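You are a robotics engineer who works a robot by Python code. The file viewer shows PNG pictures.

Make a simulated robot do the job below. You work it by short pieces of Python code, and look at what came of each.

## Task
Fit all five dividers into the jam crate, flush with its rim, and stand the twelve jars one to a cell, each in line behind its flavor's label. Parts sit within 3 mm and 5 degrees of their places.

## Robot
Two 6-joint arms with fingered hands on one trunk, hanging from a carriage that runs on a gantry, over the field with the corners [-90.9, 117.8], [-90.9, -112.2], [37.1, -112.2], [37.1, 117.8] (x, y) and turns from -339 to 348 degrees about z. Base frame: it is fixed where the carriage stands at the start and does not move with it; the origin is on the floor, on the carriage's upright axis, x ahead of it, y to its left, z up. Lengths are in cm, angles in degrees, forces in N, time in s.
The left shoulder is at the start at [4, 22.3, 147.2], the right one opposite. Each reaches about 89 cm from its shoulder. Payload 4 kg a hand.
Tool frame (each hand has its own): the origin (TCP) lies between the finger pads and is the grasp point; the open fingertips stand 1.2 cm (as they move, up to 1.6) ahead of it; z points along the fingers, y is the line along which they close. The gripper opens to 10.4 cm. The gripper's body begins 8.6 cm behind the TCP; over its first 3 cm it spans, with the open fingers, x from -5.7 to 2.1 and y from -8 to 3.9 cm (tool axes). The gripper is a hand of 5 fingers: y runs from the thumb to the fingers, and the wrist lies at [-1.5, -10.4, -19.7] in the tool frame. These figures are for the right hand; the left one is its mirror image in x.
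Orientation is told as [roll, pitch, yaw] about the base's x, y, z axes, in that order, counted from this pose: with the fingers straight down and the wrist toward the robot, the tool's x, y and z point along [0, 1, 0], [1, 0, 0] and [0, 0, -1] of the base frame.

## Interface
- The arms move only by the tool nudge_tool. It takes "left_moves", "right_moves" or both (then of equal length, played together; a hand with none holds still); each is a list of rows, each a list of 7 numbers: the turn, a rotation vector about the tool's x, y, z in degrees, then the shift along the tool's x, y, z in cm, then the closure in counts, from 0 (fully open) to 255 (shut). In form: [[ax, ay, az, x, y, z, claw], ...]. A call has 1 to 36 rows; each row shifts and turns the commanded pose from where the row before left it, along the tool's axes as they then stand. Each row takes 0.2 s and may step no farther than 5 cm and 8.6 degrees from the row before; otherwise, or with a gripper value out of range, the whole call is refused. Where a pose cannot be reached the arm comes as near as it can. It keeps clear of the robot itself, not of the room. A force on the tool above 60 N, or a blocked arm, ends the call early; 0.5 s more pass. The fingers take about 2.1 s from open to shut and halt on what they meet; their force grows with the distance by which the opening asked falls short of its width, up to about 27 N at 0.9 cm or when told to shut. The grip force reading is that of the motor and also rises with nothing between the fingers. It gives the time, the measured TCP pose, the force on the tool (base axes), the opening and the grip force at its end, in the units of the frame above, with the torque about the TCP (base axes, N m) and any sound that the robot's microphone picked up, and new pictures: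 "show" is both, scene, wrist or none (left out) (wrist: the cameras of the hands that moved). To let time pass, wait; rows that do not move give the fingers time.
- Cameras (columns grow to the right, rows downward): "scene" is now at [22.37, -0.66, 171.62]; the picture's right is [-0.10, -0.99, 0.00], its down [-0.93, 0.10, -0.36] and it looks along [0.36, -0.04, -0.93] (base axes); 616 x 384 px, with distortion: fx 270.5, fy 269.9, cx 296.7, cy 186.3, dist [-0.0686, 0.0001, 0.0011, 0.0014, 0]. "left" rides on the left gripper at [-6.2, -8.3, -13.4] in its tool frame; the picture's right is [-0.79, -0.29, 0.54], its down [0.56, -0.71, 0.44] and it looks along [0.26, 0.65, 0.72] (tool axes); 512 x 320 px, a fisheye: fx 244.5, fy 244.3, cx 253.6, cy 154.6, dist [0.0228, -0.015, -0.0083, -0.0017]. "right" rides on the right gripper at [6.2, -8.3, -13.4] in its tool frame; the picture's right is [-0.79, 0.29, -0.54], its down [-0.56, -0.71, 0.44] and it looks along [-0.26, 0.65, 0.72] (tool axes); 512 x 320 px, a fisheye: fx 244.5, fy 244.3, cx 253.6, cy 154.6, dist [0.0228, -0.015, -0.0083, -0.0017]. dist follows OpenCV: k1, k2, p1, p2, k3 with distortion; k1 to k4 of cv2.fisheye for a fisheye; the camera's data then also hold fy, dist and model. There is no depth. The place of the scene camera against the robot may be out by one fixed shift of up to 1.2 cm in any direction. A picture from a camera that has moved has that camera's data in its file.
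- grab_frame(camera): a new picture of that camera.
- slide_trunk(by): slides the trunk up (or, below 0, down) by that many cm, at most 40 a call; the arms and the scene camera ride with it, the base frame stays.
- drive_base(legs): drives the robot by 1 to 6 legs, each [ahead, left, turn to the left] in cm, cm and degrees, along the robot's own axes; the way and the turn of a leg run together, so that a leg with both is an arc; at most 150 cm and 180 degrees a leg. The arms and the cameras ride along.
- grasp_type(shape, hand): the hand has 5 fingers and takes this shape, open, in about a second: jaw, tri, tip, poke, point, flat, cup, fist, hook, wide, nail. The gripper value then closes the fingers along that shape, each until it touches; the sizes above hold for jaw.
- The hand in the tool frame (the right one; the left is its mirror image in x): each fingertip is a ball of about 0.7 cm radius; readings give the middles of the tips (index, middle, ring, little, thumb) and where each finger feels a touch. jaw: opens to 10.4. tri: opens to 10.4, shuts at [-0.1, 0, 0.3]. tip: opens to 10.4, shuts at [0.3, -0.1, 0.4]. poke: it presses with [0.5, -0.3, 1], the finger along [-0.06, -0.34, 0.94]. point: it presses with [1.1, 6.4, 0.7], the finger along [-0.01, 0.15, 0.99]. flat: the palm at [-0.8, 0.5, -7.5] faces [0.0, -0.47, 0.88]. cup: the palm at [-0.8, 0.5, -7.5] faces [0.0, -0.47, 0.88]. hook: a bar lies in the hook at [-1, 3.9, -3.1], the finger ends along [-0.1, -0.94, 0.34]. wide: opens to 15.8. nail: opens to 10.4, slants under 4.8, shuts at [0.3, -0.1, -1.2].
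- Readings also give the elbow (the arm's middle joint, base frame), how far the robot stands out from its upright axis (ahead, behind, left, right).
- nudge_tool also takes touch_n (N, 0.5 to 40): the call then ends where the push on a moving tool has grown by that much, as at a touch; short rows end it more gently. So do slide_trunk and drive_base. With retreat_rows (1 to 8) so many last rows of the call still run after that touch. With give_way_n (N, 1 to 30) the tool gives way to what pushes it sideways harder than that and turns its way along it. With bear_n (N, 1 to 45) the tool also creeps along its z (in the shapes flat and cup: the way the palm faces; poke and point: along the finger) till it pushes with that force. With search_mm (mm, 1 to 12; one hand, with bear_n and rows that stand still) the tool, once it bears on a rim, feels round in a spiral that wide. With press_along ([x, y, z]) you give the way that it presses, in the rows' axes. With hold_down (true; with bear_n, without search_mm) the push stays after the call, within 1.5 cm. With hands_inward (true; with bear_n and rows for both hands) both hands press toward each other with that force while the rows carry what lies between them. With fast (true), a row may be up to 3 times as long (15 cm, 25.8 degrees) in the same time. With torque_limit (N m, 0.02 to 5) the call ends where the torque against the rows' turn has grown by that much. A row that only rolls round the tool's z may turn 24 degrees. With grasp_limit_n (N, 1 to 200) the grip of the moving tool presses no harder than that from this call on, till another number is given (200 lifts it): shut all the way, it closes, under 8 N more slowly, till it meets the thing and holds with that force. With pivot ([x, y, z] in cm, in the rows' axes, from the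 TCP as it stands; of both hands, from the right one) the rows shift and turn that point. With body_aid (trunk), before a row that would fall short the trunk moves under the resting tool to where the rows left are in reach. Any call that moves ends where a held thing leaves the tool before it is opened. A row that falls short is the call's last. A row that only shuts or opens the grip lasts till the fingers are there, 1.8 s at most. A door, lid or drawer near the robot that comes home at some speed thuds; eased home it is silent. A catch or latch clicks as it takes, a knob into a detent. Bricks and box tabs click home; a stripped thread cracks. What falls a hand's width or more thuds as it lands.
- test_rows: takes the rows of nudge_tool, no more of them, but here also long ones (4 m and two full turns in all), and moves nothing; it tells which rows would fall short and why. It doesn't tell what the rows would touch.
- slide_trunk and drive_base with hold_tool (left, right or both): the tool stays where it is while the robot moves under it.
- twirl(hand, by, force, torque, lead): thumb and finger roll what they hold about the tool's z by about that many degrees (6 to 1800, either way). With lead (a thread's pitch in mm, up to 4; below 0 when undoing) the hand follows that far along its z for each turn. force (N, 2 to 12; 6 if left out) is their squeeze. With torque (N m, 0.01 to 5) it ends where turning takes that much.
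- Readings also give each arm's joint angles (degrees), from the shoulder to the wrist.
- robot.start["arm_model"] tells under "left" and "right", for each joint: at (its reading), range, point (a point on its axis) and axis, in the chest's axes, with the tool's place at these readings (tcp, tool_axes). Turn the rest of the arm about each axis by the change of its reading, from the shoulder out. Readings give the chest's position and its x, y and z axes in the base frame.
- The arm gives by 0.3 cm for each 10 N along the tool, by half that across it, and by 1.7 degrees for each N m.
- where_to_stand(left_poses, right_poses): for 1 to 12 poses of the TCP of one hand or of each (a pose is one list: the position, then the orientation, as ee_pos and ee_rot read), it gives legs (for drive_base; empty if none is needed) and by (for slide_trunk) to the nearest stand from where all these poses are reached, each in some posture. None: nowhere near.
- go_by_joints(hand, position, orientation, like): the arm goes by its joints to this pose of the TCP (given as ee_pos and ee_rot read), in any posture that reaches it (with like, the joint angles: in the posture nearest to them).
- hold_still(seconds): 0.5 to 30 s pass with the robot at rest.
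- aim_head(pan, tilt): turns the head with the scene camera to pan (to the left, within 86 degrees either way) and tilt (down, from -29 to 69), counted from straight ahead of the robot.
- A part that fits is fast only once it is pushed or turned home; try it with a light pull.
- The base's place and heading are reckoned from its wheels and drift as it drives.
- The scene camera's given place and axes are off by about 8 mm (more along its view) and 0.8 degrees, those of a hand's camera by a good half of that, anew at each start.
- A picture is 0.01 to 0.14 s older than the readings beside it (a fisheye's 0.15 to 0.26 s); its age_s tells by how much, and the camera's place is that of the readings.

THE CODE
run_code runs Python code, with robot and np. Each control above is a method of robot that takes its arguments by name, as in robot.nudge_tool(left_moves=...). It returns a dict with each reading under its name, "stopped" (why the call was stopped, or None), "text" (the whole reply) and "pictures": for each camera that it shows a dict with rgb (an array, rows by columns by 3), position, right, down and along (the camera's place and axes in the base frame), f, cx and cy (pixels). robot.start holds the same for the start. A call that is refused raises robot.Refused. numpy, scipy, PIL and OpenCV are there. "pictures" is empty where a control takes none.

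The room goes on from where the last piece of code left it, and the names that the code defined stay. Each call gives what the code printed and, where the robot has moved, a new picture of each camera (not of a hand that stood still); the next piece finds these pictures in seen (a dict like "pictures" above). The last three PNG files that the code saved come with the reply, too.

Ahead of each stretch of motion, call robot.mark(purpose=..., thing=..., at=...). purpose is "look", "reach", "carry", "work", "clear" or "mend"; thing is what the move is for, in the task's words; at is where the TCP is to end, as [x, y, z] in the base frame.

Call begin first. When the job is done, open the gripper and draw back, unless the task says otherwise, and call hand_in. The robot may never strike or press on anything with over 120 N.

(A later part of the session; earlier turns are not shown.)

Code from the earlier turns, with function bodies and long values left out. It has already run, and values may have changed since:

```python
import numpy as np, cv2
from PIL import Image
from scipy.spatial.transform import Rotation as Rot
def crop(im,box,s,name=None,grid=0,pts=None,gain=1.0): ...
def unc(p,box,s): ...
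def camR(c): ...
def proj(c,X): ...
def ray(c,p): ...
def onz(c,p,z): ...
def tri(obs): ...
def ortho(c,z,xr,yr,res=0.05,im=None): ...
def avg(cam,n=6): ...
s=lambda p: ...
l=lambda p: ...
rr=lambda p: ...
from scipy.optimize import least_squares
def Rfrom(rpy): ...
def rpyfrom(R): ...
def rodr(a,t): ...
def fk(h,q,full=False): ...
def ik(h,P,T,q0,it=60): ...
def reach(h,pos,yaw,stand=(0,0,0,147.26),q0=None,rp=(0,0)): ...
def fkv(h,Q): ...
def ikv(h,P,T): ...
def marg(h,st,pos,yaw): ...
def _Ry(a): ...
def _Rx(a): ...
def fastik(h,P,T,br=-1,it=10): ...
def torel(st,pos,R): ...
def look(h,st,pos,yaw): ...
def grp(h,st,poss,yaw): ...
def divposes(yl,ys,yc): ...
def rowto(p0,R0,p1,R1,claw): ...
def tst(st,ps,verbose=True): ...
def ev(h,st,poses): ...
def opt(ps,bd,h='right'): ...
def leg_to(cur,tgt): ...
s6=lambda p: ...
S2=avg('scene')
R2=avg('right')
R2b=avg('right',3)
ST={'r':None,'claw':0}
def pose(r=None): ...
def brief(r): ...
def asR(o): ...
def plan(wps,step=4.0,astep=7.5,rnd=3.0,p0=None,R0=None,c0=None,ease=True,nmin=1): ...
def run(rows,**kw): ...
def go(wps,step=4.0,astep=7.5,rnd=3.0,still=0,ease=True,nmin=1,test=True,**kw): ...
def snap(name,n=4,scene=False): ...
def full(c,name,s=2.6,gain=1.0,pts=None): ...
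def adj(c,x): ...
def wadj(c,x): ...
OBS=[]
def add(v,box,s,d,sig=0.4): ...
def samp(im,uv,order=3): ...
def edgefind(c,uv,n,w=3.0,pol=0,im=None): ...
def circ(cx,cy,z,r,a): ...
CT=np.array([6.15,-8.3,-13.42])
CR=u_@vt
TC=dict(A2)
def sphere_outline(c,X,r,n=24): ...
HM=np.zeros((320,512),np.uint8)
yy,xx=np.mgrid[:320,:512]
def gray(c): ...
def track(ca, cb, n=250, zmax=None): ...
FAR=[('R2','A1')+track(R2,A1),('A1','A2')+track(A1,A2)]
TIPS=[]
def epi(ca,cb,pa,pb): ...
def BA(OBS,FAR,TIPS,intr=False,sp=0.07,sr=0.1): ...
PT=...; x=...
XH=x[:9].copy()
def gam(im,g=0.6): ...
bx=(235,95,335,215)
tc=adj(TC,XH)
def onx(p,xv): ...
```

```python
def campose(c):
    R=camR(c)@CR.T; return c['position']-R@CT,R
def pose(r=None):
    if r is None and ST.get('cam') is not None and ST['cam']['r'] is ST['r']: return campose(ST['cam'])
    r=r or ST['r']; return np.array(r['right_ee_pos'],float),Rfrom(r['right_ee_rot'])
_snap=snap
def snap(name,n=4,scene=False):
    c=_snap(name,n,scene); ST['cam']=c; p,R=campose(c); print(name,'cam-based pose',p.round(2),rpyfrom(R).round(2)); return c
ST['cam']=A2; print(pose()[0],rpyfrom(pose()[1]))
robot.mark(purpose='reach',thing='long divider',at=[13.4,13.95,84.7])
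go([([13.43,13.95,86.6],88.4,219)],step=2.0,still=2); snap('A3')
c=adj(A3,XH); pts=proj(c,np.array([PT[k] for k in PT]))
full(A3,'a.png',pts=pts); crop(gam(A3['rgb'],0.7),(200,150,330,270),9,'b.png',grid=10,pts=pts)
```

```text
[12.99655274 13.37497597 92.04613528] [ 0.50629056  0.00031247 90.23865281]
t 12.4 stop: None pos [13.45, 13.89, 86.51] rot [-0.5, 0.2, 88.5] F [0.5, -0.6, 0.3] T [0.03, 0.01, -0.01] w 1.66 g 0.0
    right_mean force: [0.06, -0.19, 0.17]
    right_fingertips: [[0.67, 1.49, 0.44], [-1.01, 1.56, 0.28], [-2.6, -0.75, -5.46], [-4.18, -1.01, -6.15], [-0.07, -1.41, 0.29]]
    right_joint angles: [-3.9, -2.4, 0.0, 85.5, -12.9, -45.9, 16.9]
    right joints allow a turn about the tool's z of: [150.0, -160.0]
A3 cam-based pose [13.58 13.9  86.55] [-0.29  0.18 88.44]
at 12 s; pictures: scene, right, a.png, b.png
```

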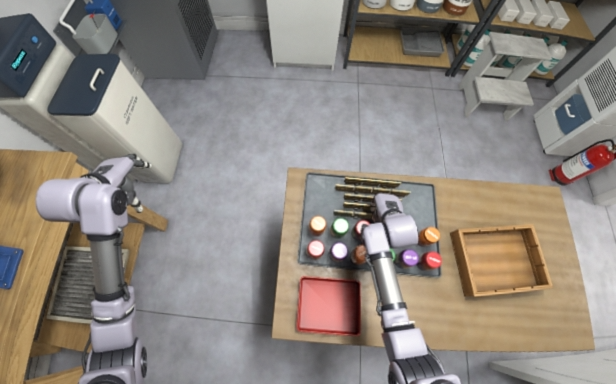

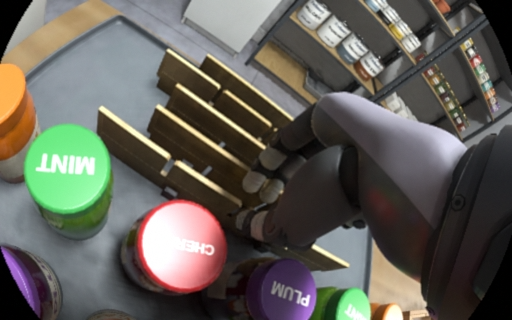

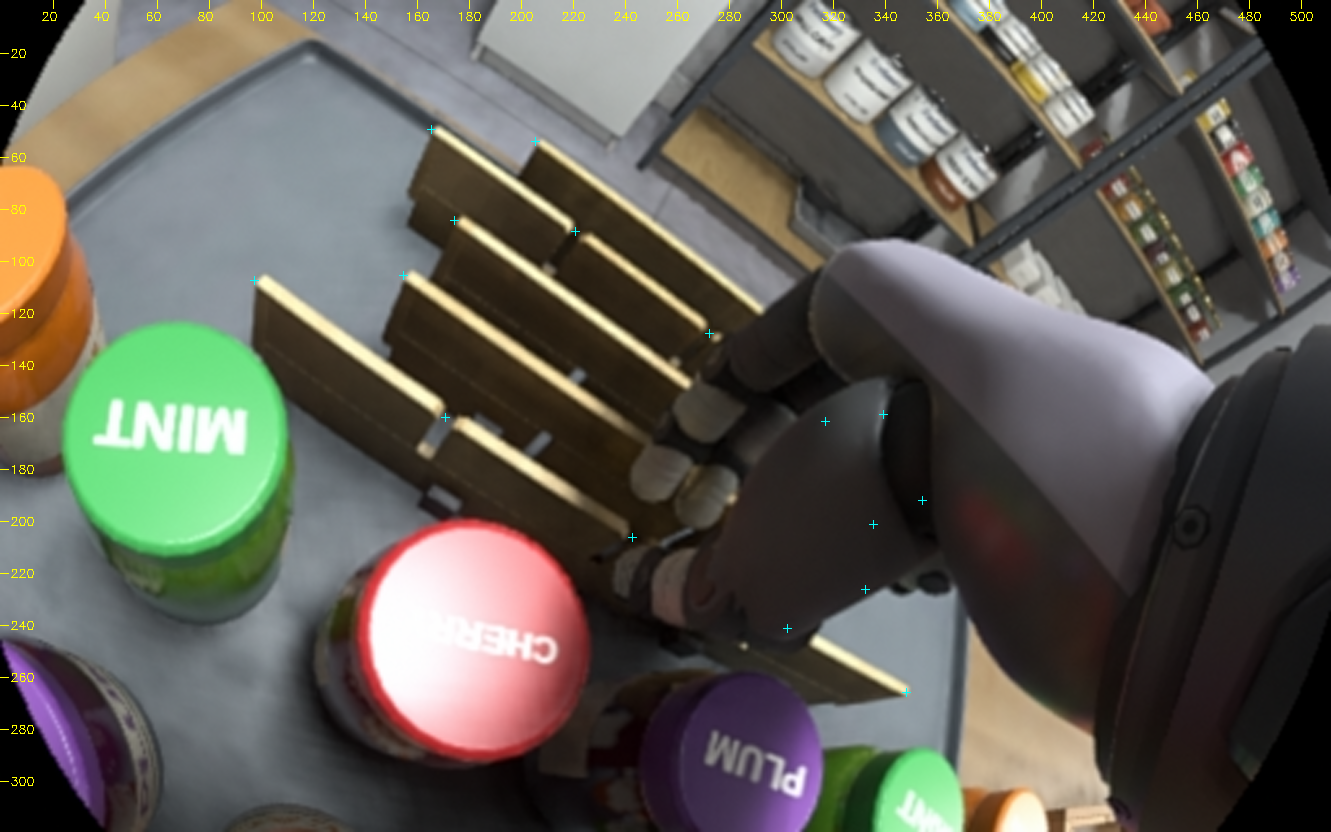

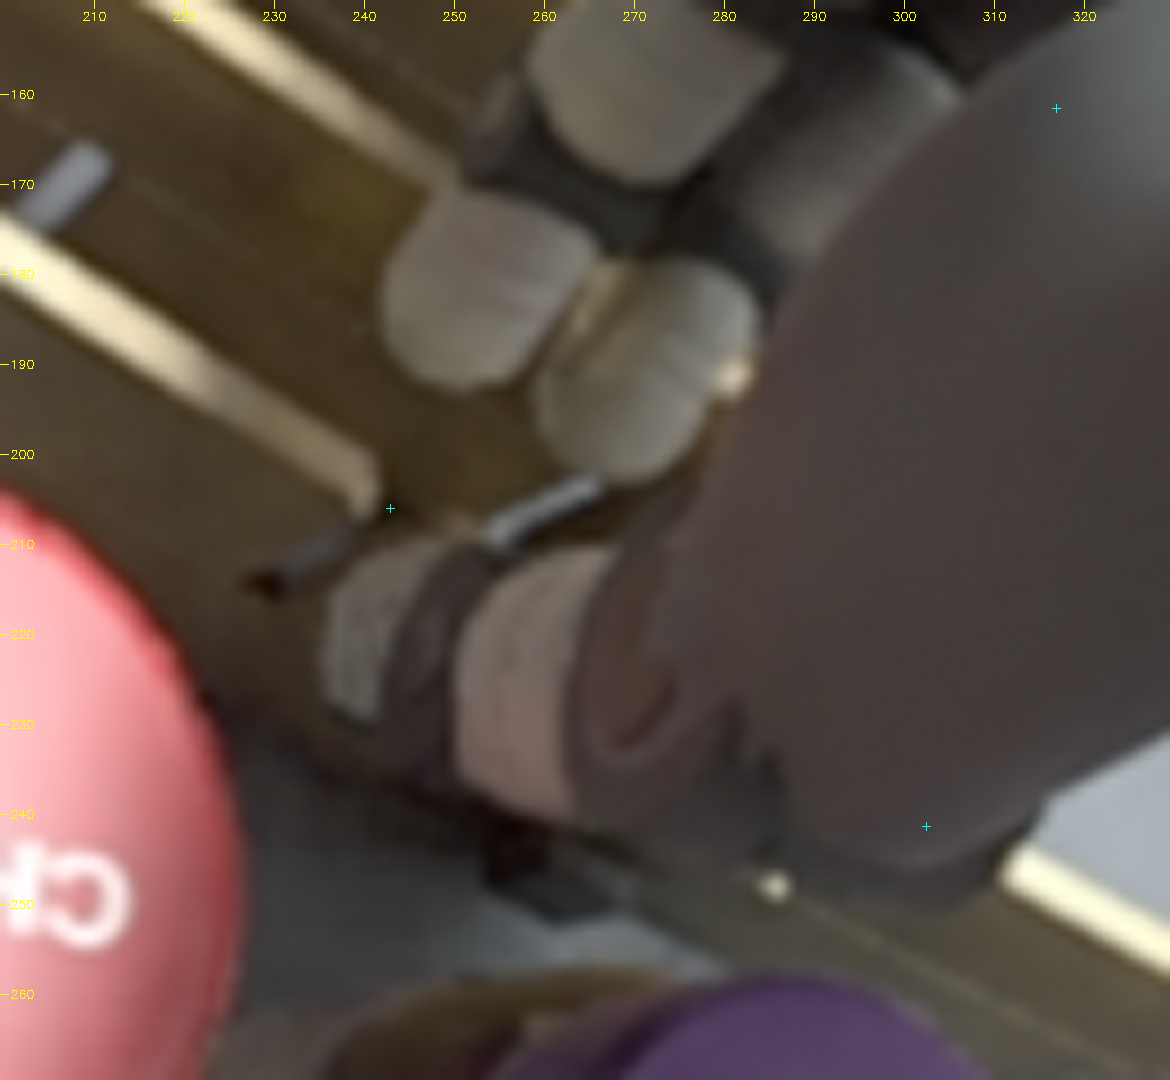

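```python
p,R=pose()
rows=[[0]*6+[227]]+plan([([13.43,13.92,84.75],[0,0,88.4],227)],step=0.6,c0=227,ease=False)+[[0]*6+[227]]*2
run(rows,touch_n=3); snap('A4')
c=adj(A4,XH); pts=proj(c,np.array([PT[k] for k in PT]))
crop(gam(A4['rgb'],0.7),(200,140,330,260),9,'b.png',grid=10,pts=pts)
```

```text
t 14.1 stop: stopped in row 5 (right hand): the force on the tool changed by as much as was asked; the commanded pose now lies on the row's line, as far along as the tool got pos [13.31, 14.09, 85.75] rot [0.2, -0.2, 88.4] F [0.9, -0.5, 1.1] T [0.07, -0.01, 0.0] w 1.12 g 0.0
    right_fingertips: [[0.74, 1.29, 0.48], [-1.0, 1.27, 0.42], [-2.6, -0.75, -5.46], [-4.15, -1.04, -6.18], [-0.06, -1.45, 0.33]]
    right_touch: [-, [-1.03, 2.82, 0.18], -, -, -]
    right_joint angles: [-3.6, -2.3, 0.0, 83.4, -12.9, -43.6, 17.5]
    right joints allow a turn about the tool's z of: [140.0, -150.0]
    stopped in row 5 (right hand): the force on the tool changed by as much as was asked; the commanded pose now lies on the row's line, as far along as the tool got
A4 cam-based pose [13.38 14.11 85.69] [ 0.28 -0.31 88.52]
at 14 s; pictures: scene, right, b.png
```

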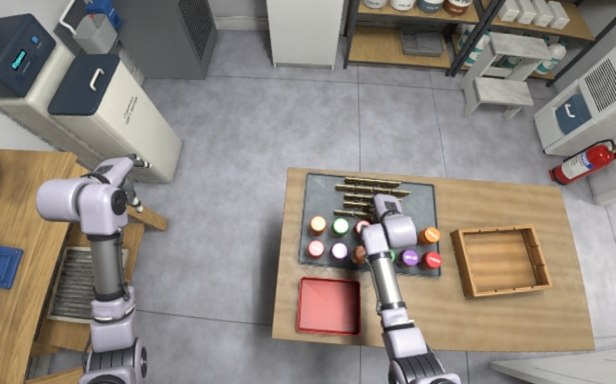

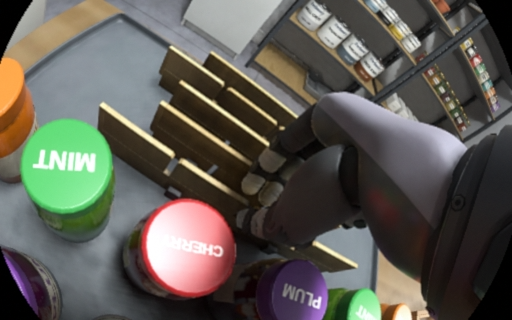

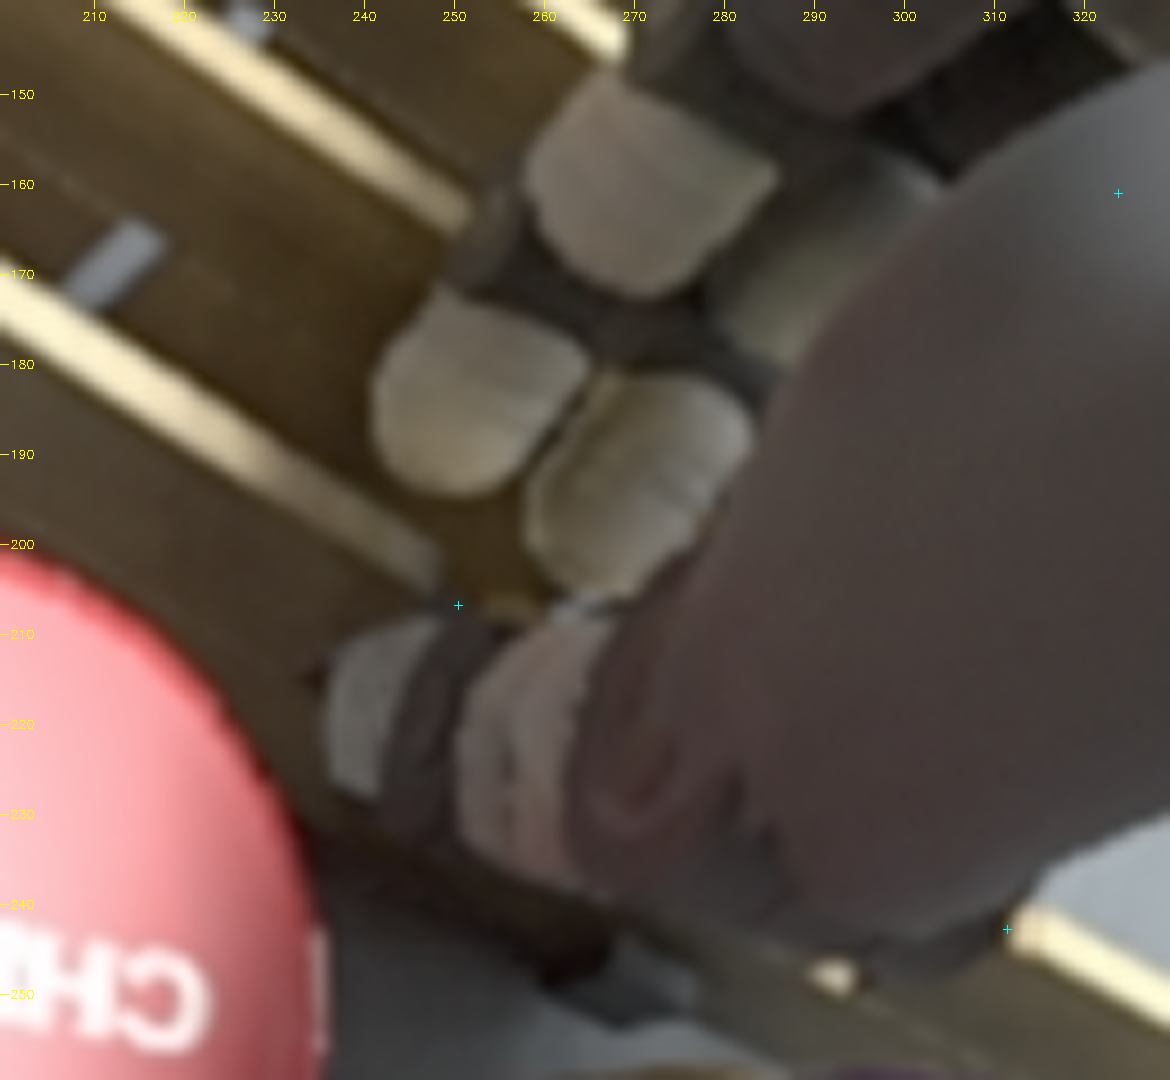

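```python
crop(A3['rgb'],(85,35,305,215),5.5,'a.png',grid=10,gain=1.1)
crop(A4['rgb'],(85,30,305,210),5.5,'b.png',grid=10,gain=1.1)
Image.fromarray(np.hstack([crop(c['rgb'],(290,225,370,285),8,grid=10) for c in (A3,A4)])).save('c.png')
```

```text
at 14 s; pictures: a.png, b.png, c.png
```

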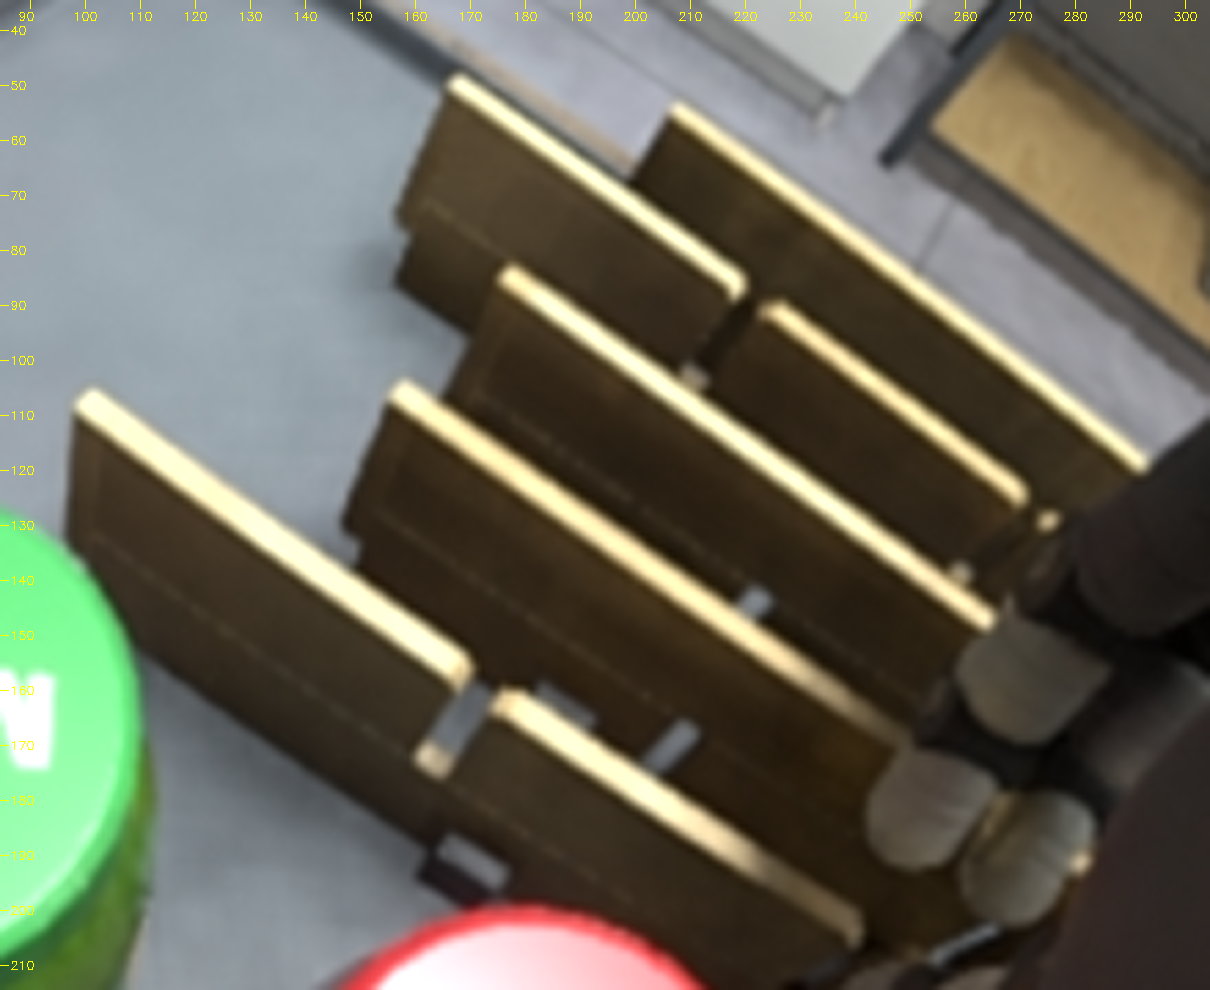

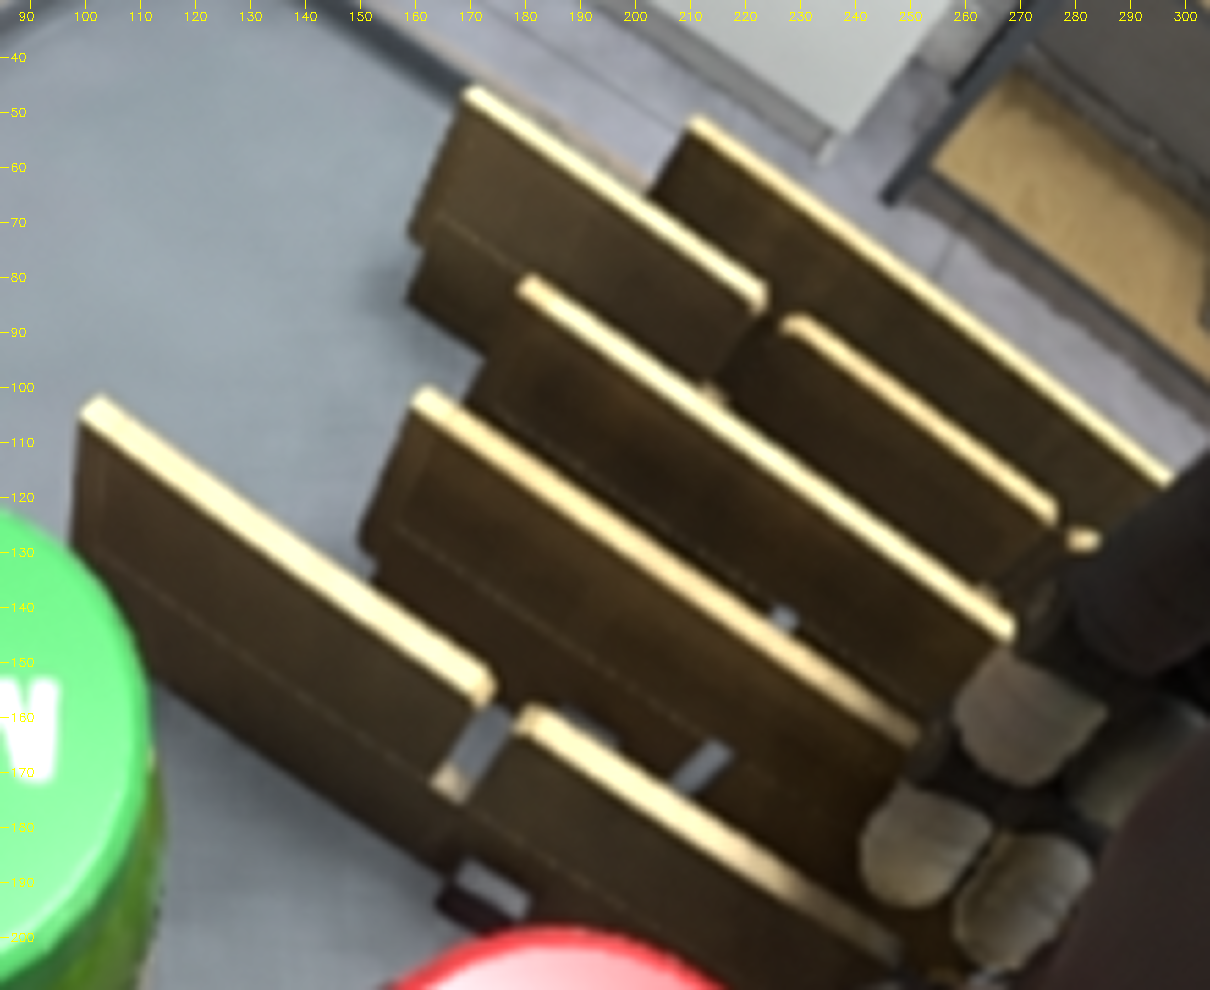

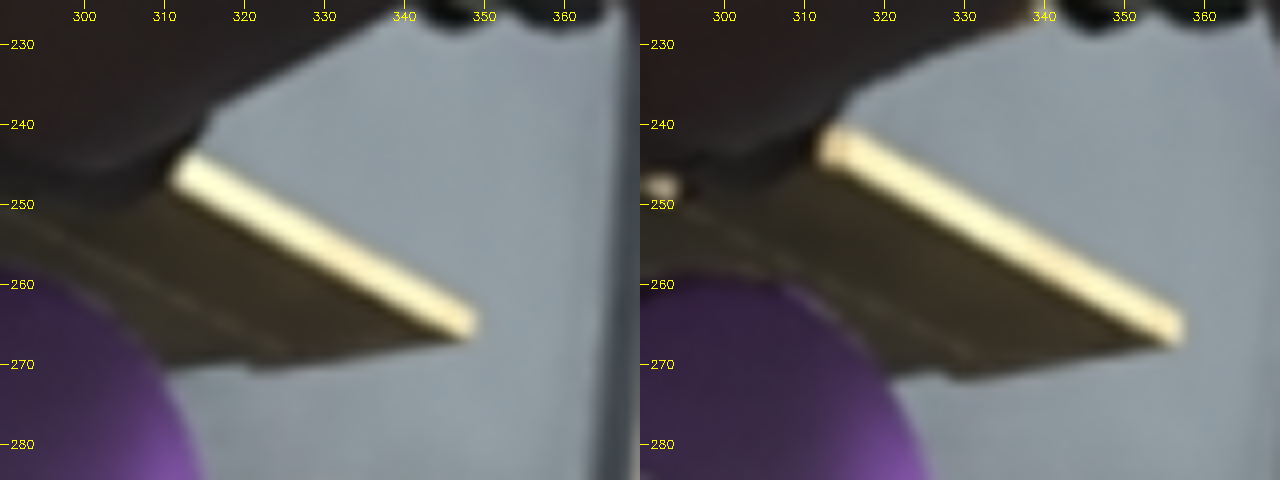

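```python
add('A3',(85,35),5.5,dict(d1a=(673,105),d2a=(452,80),d2n1=(753,300),d2n2=(1034,508),d3a=(505,271),d4a=(396,388),d5a=(83,397),d5n1=(483,688),d5n2=(877,943)))
add('A3',(0,0),1,dict(d5b=(349.2,265.6)))
add('A4',(85,30),5.5,dict(d1a=(691,120),d2a=(470,90),d2n1=(775,311),d2n2=(1064,526),d3a=(522,283),d5a=(90,404),d5n1=(506,705)))
add('A4',(0,0),1,dict(d5b=(357.2,266)))
FAR+=[('A2','A3')+track(A2,A3),('A2','A4')+track(A2,A4)]
import inspect
def BA(OBS,FAR,TIPS,intr=False,sp=0.07,sr=0.1,extra=None):
    vs=sorted(set(o[0] for o in OBS)|set(f[0] for f in FAR)|set(f[1] for f in FAR)); hv=[v for v in vs if v[0]!='S']
    ks=[k for k in sorted(set(o[1] for o in OBS)) if sum(o[1]==k for o in OBS)>1]; ob=[o for o in OBS if o[1] in ks]
    X0=np.array([tri([(globals()[o[0]],o[2]) for o in ob if o[1]==k])[0] for k in ks])
    byv={v:(np.array([ks.index(o[1]) for o in ob if o[0]==v],int),np.array([o[2] for o in ob if o[0]==v]),np.array([o[3] for o in ob if o[0]==v])) for v in vs}
    def cams(x):
        C={v:wadj(adj(globals()[v],x[:9]),x[15+6*i:21+6*i]) for i,v in enumerate(hv)}
        C.update({v:adj(globals()[v],x[9:15]) for v in vs if v[0]=='S'}); return C
    n0=15+6*len(hv)
    def res(x):
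        C=cams(x); X=x[n0:].reshape(-1,3); out=[]
        for v in vs:
            i,p,s=byv[v]
            if len(i): out.append(((proj(C[v],X[i])-p)/s[:,None]).ravel())
        for a,b,pa,pb in FAR: out.append(epi(C[a],C[b],pa,pb)/0.35)
        tc=adj(TC,x[:9]); out.append(np.concatenate([(proj(tc,t[0])[0]-t[1])/t[2] for t in TIPS]))
        k=1 if intr else 1e-3
        out.append(x[:15]/np.r_[[0.3]*3,0.27,0.27,0.5,0.005*k,1.5*k,1.5*k,[0.6]*3,[1.0]*3]); out.append(x[15:n0]/np.tile([sr]*3+[sp]*3,len(hv)))
        z=np.array([X[i,2] for i,k in enumerate(ks) if k[0]=='d' and len(k)<=4]); out.append((z-z.mean())/0.03)
        if extra: out.append(np.array(extra(dict(zip(ks,X)),x)))
        return np.concatenate(out)
    r=least_squares(res,np.r_[np.zeros(n0),X0.ravel()],loss='soft_l1',f_scale=1.5,x_scale='jac',max_nfev=30)
    sd=np.sqrt(np.diag(np.linalg.inv(r.jac.T@r.jac)))
    print('cost',round(r.cost,1),'hand',r.x[:9].round(3),'sd',sd[:9].round(2)); print('scene',r.x[9:15].round(2))
    for i,v in enumerate(hv): print(v,r.x[15+6*i:21+6*i].round(2))
    return r.x,dict(zip(ks,r.x[n0:].reshape(-1,3))),cams(r.x)
for ex in(None,lambda P,x:[(P['d5n2'][2]-85.5)/0.1]):
    x,PT,CAM=BA(OBS,FAR,TIPS,False,extra=ex); print({k:v.round(2).tolist() for k,v in PT.items()})
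    c=CAM['A4']; t_=adj(TC,x[:9]); Rt=camR(c)@camR(t_).T; pt=c['position']-Rt@t_['position']; print('tool',pt.round(2),'d5n2 in tool',((PT['d5n2']-pt)@Rt).round(2))
```

```text
cost 95.0 hand [ 0.051  0.249  0.234 -0.233  0.063 -0.561  0.     0.    -0.   ] sd [0.18 0.17 0.16 0.07 0.08 0.25 0.   0.   0.  ]
scene [ 0.53 -0.57  0.25  0.33 -1.06  0.98]
A1 [ 0.11  0.01 -0.04 -0.    0.03  0.01]
A2 [-0.05  0.11  0.07  0.08  0.02 -0.01]
A3 [-0.03  0.02  0.   -0.03 -0.01 -0.02]
A4 [ 0.01 -0.09 -0.06 -0.02 -0.1   0.03]
R2 [ 0.02 -0.05 -0.   -0.02  0.03 -0.01]
{'d1a': [4.01, 26.61, 85.18], 'd1b': [23.51, 26.07, 85.18], 'd2a': [0.78, 23.62, 85.18], 'd2b': [26.55, 22.87, 85.17], 'd2n1': [7.37, 23.39, 85.15], 'd2n2': [13.66, 23.19, 85.15], 'd2n3': [19.93, 23.09, 85.17], 'd3a': [3.85, 20.43, 85.18], 'd3b': [23.3, 19.84, 85.17], 'd4a': [3.79, 17.33, 85.17], 'd4b': [23.2, 16.8, 85.17], 'd5a': [0.54, 14.33, 85.17], 'd5b': [26.37, 13.59, 85.18], 'd5n1': [7.13, 14.1, 85.16], 'd5n2': [13.41, 13.94, 85.16], 'd5n3': [19.71, 13.76, 85.17]}
tool [13.39 14.01 85.73] d5n2 in tool [-0.03 -0.08  0.56]
cost 96.0 hand [ 0.018  0.247  0.286 -0.236  0.019 -0.854  0.     0.    -0.   ] sd [0.18 0.17 0.16 0.07 0.07 0.16 0.   0.   0.  ]
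scene [ 0.52 -0.57  0.31  0.25 -1.02  0.81]
A1 [ 0.11  0.01 -0.04 -0.    0.03  0.01]
A2 [-0.05  0.11  0.07  0.08  0.02 -0.01]
A3 [-0.03  0.01  0.   -0.02 -0.01 -0.  ]
A4 [ 0.02 -0.09 -0.06 -0.01 -0.09  0.04]
R2 [ 0.01 -0.04 -0.   -0.04  0.02 -0.01]
{'d1a': [3.93, 26.42, 85.45], 'd1b': [23.4, 25.86, 85.45], 'd2a': [0.71, 23.43, 85.45], 'd2b': [26.44, 22.66, 85.44], 'd2n1': [7.28, 23.2, 85.42], 'd2n2': [13.56, 23.0, 85.42], 'd2n3': [19.82, 22.89, 85.44], 'd3a': [3.77, 20.25, 85.45], 'd3b': [23.19, 19.65, 85.44], 'd4a': [3.71, 17.16, 85.44], 'd4b': [23.08, 16.6, 85.44], 'd5a': [0.46, 14.16, 85.44], 'd5b': [26.23, 13.4, 85.45], 'd5n1': [7.03, 13.93, 85.43], 'd5n2': [13.31, 13.76, 85.44], 'd5n3': [19.6, 13.57, 85.44]}
tool [13.4  14.02 85.74] d5n2 in tool [ 0.09 -0.26  0.3 ]
at 14 s; pictures: none, as the robot has not moved
```

```python
XH=x[:9].copy(); XS=x[9:15].copy()
ST['cmd']=(np.array([13.3,14.05,85.72]),Rfrom([0.3,-0.2,88.4]))
def run(rows,**kw):
    r=robot.nudge_tool(right_moves=rows,**kw); ST['r']=r; ST['claw']=rows[-1][6]
    p,R=ST['cmd']; P=[p]; Rs=[R]
    for w in rows:
        p=p+R@np.array(w[3:6]); R=R@Rot.from_rotvec(np.radians(w[:3])).as_matrix(); P.append(p); Rs.append(R)
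    if r['stopped']:
        import re
        m=re.search(r'row (\d+)',r['stopped']); k=int(m.group(1)) if m else len(rows); pm=np.array(r['right_ee_pos']); best=(1e9,)
        for i in range(max(k-4,0),k):
            d=P[i+1]-P[i]; t=np.clip((pm-P[i])@d/max(d@d,1e-9),0,1); q=P[i]+t*d; e=np.linalg.norm(q-pm)
            if e<=best[0]: best=(e,q,Rs[i]@Rot.from_rotvec(t*np.radians(rows[i][:3])).as_matrix())
        p,R=best[1:]; ST['claw']=rows[k-1][6]
    ST['cmd']=(p,R); brief(r); print('    cmd',p.round(2),rpyfrom(R).round(2)); return r
_plan=plan
def plan(wps,step=4.0,astep=7.5,rnd=3.0,p0=None,R0=None,c0=None,ease=True,nmin=1):
    if p0 is None: p0,R0=ST['cmd']
    return _plan(wps,step,astep,rnd,p0,R0,c0,ease,nmin)
rows=[[0,0,0,0,-0.28,0,227],[0]*6+[238]]+[[0,0,0,0,0,0.15,238]]*5+[[0]*6+[238]]
run(rows,touch_n=2.5); snap('A5')
crop(gam(A5['rgb'],0.7),(200,140,330,260),9,'b.png',grid=10)
```

```text
t 15.7 stop: stopped in row 5 (right hand): the force on the tool changed by as much as was asked; the commanded pose now lies on the row's line, as far along as the tool got pos [13.3, 13.72, 85.79] rot [0.2, -0.1, 88.4] F [-0.3, 0.2, 2.6] T [0.0, -0.01, 0.01] w 0.69 g 6.5
    right_fingertips: [[0.62, 0.82, 0.29], [-0.98, 0.94, 0.33], [-2.63, -0.61, -6.52], [-4.18, -0.78, -6.89], [0.0, -0.58, 0.19]]
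    right_touch: [[0.57, 0.22, 0.24], [-1.01, 0.29, 0.28], -, -, [0.0, -0.25, 0.44]]
    right_joint angles: [-4.3, -2.4, 0.0, 84.2, -12.8, -43.9, 17.4]
    right joints allow a turn about the tool's z of: [150.0, -150.0]
    stopped in row 5 (right hand): the force on the tool changed by as much as was asked; the commanded pose now lies on the row's line, as far along as the tool got
    cmd [13.29 13.77 85.72] [ 0.3 -0.2 88.4]
A5 cam-based pose [13.37 13.64 85.76] [ 0.19 -0.23 88.49]
at 16 s; pictures: scene, right, b.png
```

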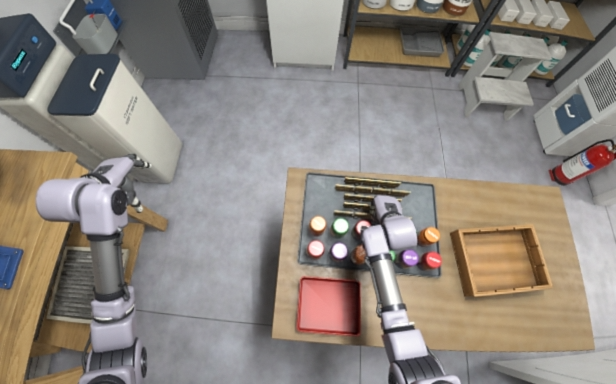

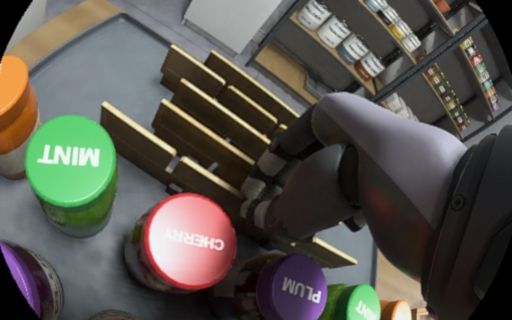

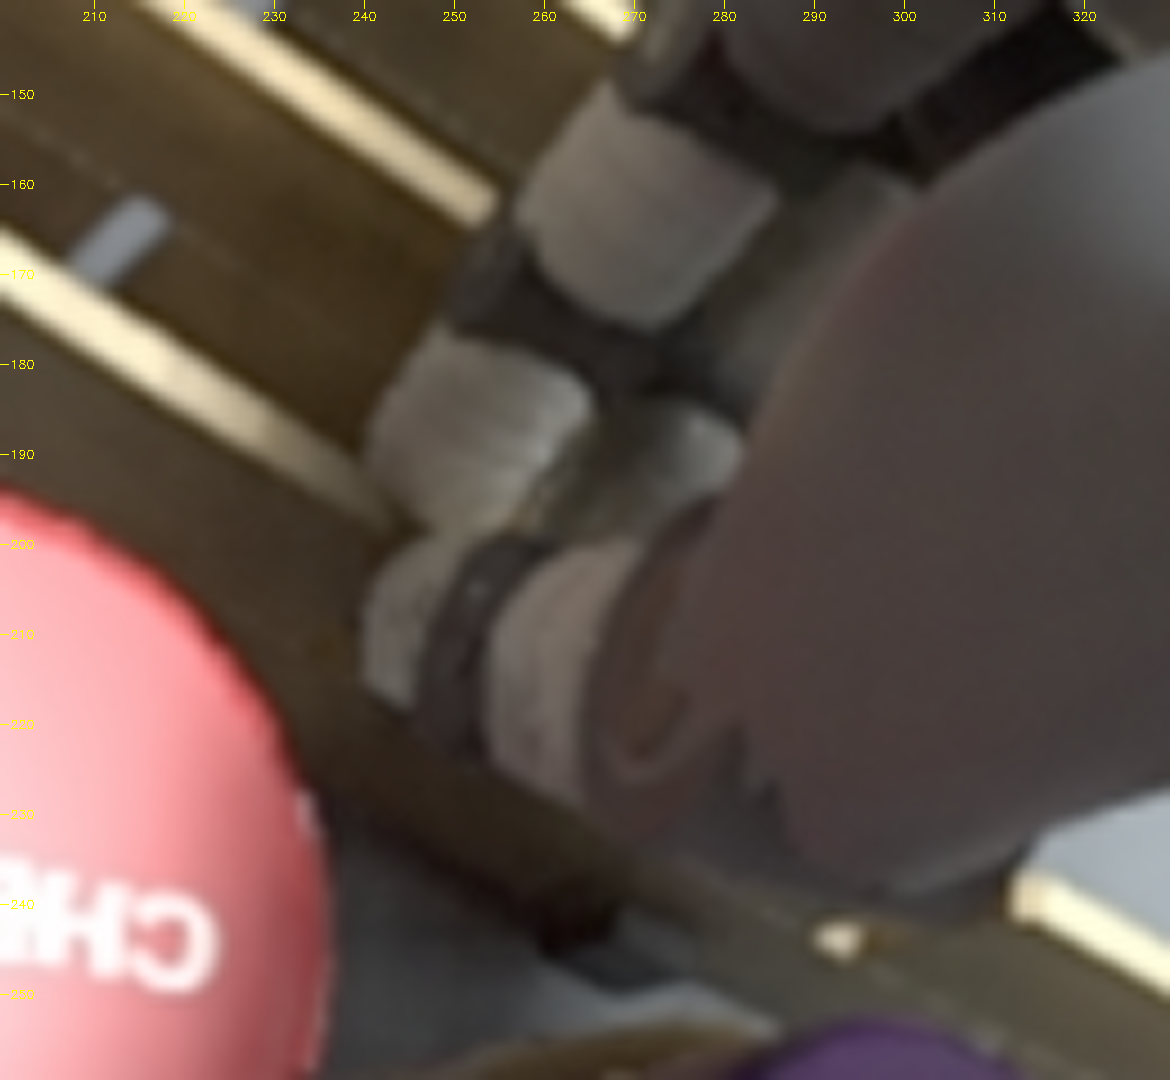

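```python
def Rroll(yaw,a): return Rfrom([0,0,yaw])@Rot.from_euler('x',a,degrees=True).as_matrix()
robot.mark(purpose='reach',thing='long divider',at=[13.3,13.52,85.15])
rows=[[0]*6+[228]]+plan([([13.3,13.6,85.7],Rroll(88.4,-12),228)],astep=4,ease=False,c0=228)
run(rows+[[0]*6+[228]],touch_n=3)
if not ST['r']['stopped']:
    go([([13.3,13.55,85.1],Rroll(88.4,-12),228)],step=0.15,ease=False,still=1,touch_n=2)
snap('A6')
crop(gam(A6['rgb'],0.7),(170,130,340,280),7,'b.png',grid=10)
```

```text
t 17.5 stop: None pos [13.34, 13.54, 85.56] rot [-0.3, -11.6, 88.0] F [-0.5, -0.6, -0.4] T [0.0, 0.0, 0.01] w 1.01 g 0.1
    right_fingertips: [[0.7, 1.15, 0.39], [-1.05, 1.23, 0.41], [-2.64, -0.78, -5.64], [-4.26, -1.04, -6.3], [-0.04, -1.35, 0.27]]
    right_joint angles: [-9.0, -3.3, 0.0, 81.4, -26.2, -26.3, 29.1]
    right joints allow a turn about the tool's z of: [60.0, -180.0]
    cmd [13.3 13.6 85.7] [  0.  -12.   88.4]
t 18.9 stop: None pos [13.17, 13.46, 85.0] rot [-0.3, -11.6, 88.0] F [-0.3, 0.7, 0.3] T [-0.04, 0.01, 0.03] w 1.04 g 0.1
    right_fingertips: [[0.7, 1.15, 0.39], [-1.05, 1.23, 0.41], [-2.64, -0.78, -5.64], [-4.25, -1.04, -6.24], [-0.04, -1.35, 0.27]]
    right_joint angles: [-8.7, -3.2, 0.0, 79.5, -27.5, -25.0, 30.6]
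    right joints allow a turn about the tool's z of: [70.0, 0.0]
    cmd [13.3  13.55 85.1 ] [  0.  -12.   88.4]
A6 cam-based pose [13.34 13.5  85.04] [ -0.24 -11.62  88.01]
at 19 s; pictures: scene, right, b.png
```

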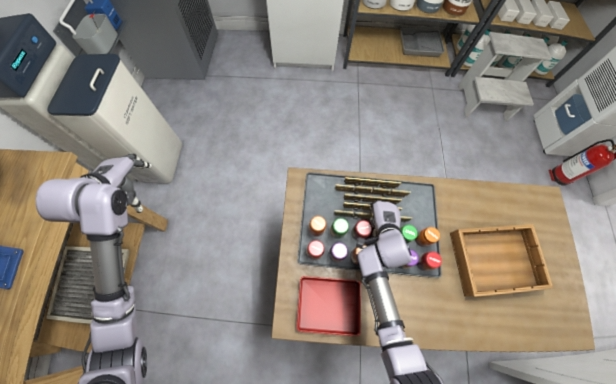

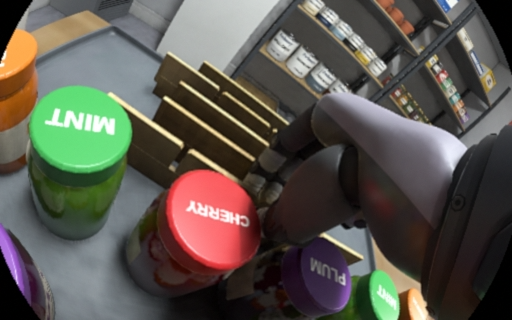

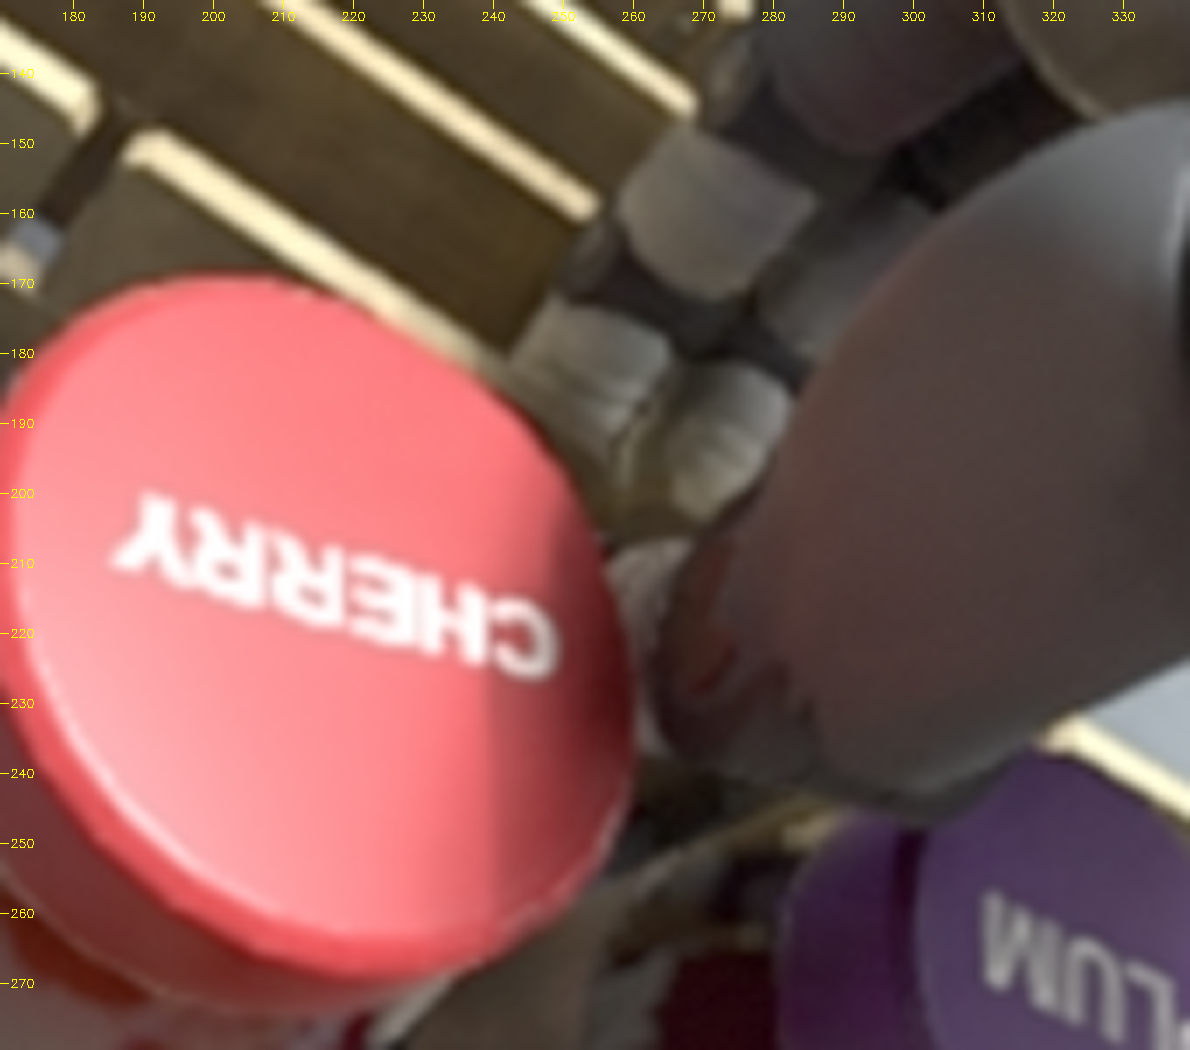

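```python
r=run([[0]*6+[255],[0]*6+[255]]); 
robot.mark(purpose='carry',thing='long divider',at=[56.5,5,90])
p,R=ST['cmd']
go([(p+[0,0.1,1.6],R,255)],step=0.8,ease=False,still=1,touch_n=8); snap('A7')
full(A7,'a.png'); crop(gam(A7['rgb'],0.7),(170,130,340,280),7,'b.png',grid=10)
```

```text
t 20.1 stop: None pos [13.17, 13.47, 84.95] rot [-0.3, -11.7, 88.2] F [-0.3, -0.7, -0.3] T [-0.09, -0.02, -0.08] w 0.0 g 27.5
    right_mean force: [0.12, 0.21, 0.02]
    right_fingertips: [[0.59, 0.51, 0.31], [-0.96, 0.52, 0.34], [-2.62, -0.68, -6.0], [-4.25, -0.99, -6.67], [-0.13, -0.3, 0.13]]
    right_touch: [[0.61, 0.01, 0.29], [-1.02, 0.08, 0.31], -, -, [-0.44, -0.32, 0.45]]
    right_joint angles: [-8.7, -3.1, 0.0, 79.4, -27.3, -24.6, 30.4]
    right joints allow a turn about the tool's z of: [70.0, 0.0]
    cmd [13.3  13.55 85.1 ] [  0.  -12.   88.4]
t 21.4 stop: None pos [13.22, 13.62, 86.55] rot [-0.4, -11.9, 88.5] F [1.0, -0.2, 0.3] T [-0.04, 0.02, 0.0] w 0.0 g 19.3
    right_fingertips: [[0.59, 0.02, 0.21], [-1.08, 0.26, 0.18], [-2.66, -0.44, -6.58], [-4.36, -0.74, -7.0], [-0.13, -0.3, 0.13]]
    right_touch: [[0.52, -0.34, 0.34], [-1.15, -0.12, 0.59], -, -, [-0.33, -0.48, 0.2]]
    right_joint angles: [-9.5, -3.4, 0.0, 83.8, -24.5, -27.6, 26.8]
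    right joints allow a turn about the tool's z of: [60.0, -180.0]
    cmd [13.3  13.65 86.7 ] [  0.  -12.   88.4]
A7 cam-based pose [13.41 13.54 86.6 ] [ -0.24 -11.96  88.33]
at 21 s; pictures: scene, right, a.png, b.png
```

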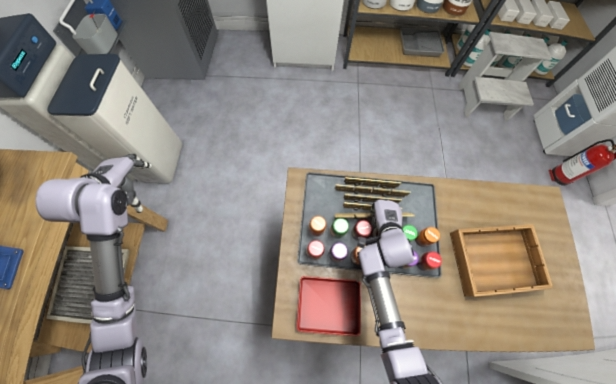

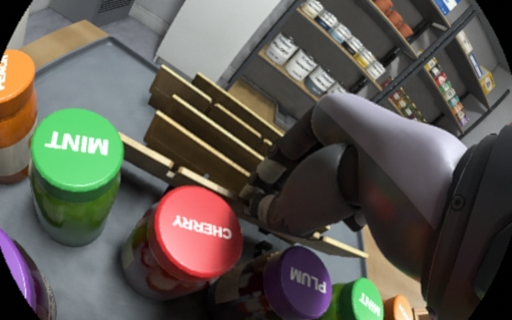

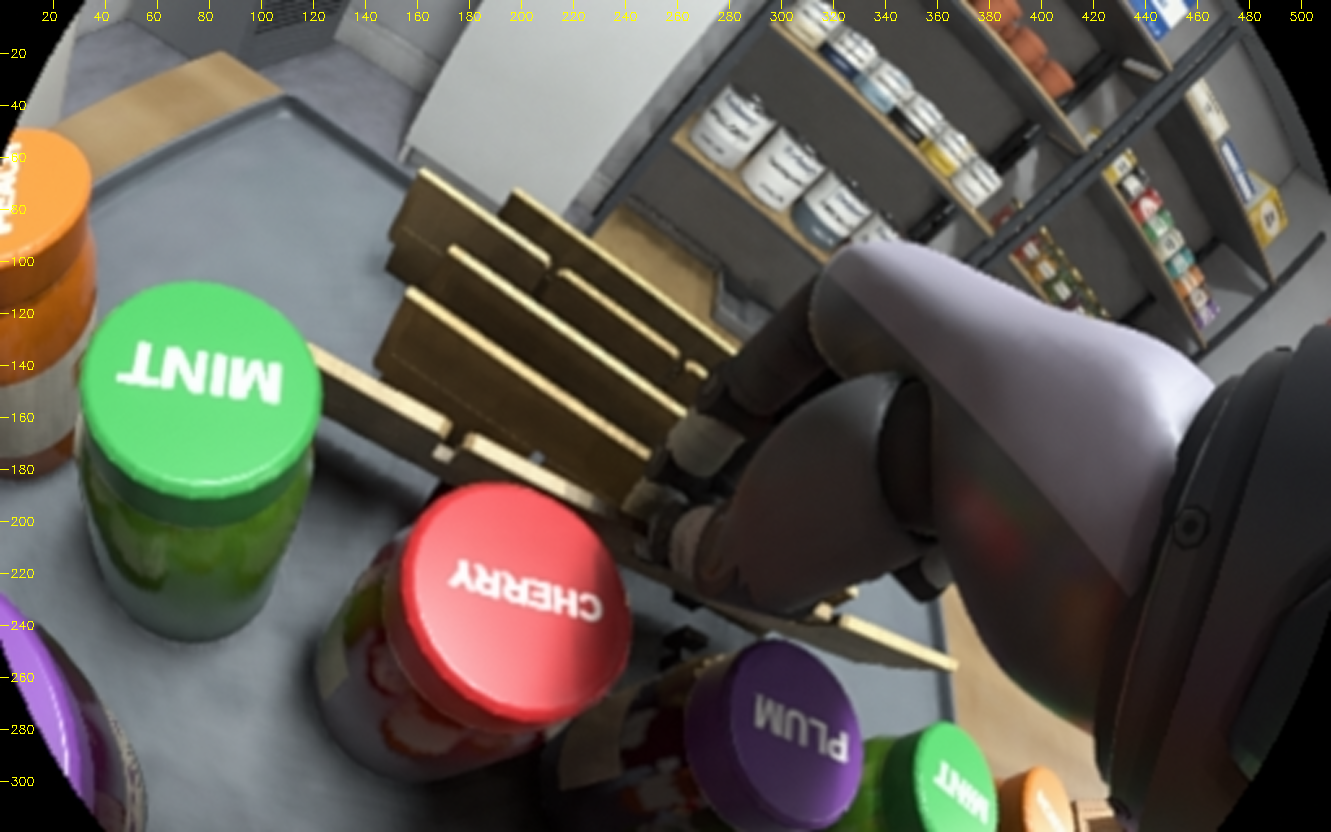

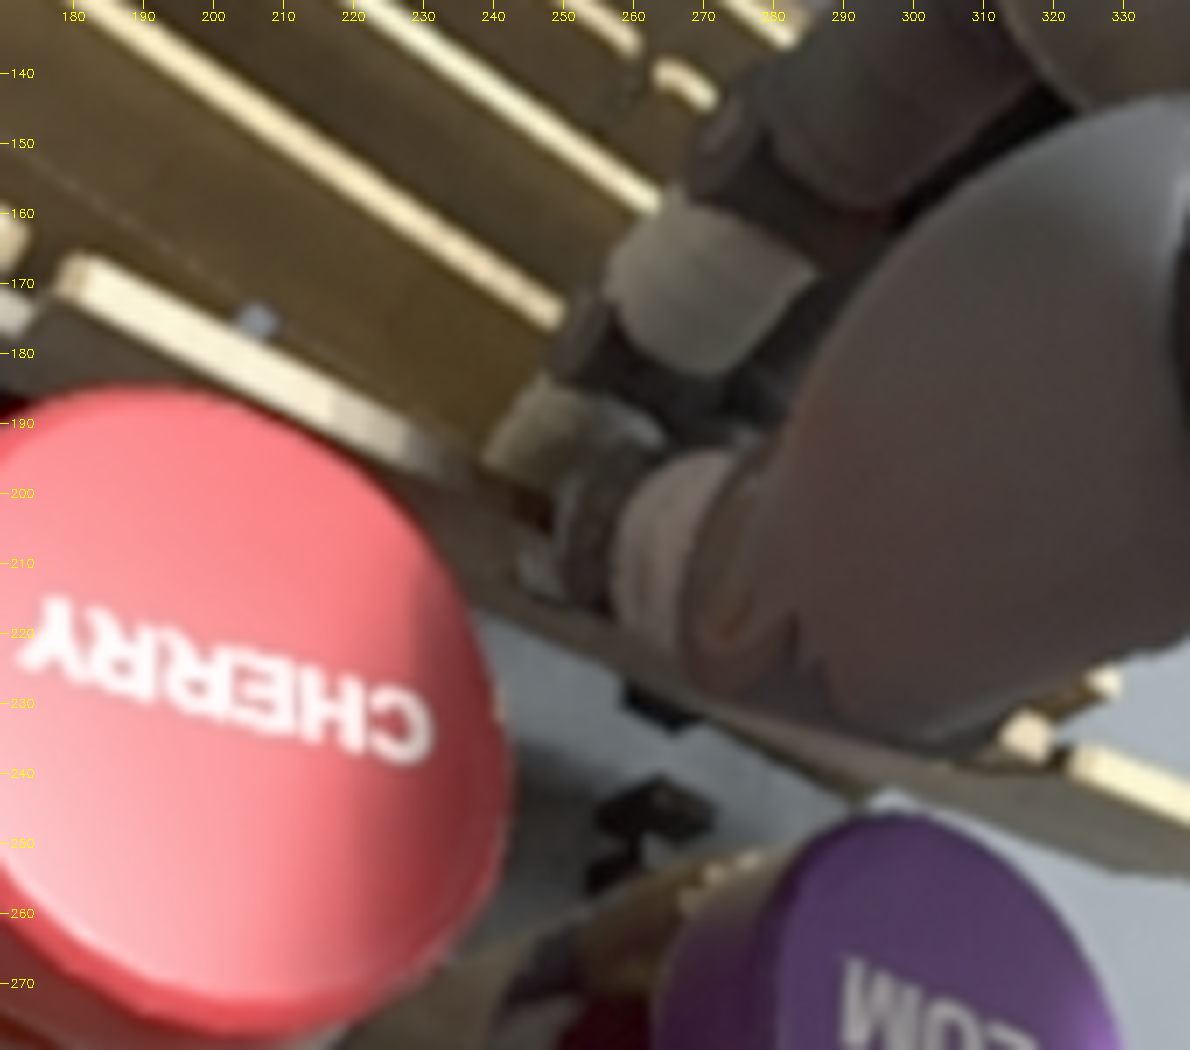

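```python
SA7=avg('scene')
crop(gam(A7['rgb'],0.8),(110,110,240,215),9,'a.png',grid=10)
crop(gam(A7['rgb'],0.8),(245,205,380,275),9,'b.png',grid=10)
Image.fromarray(np.vstack([crop(c['rgb'],(325,170,425,230),10,grid=10) for c in (S2,SA7)])).save('c.png')
```

```text
at 21 s; pictures: a.png, b.png, c.png
```

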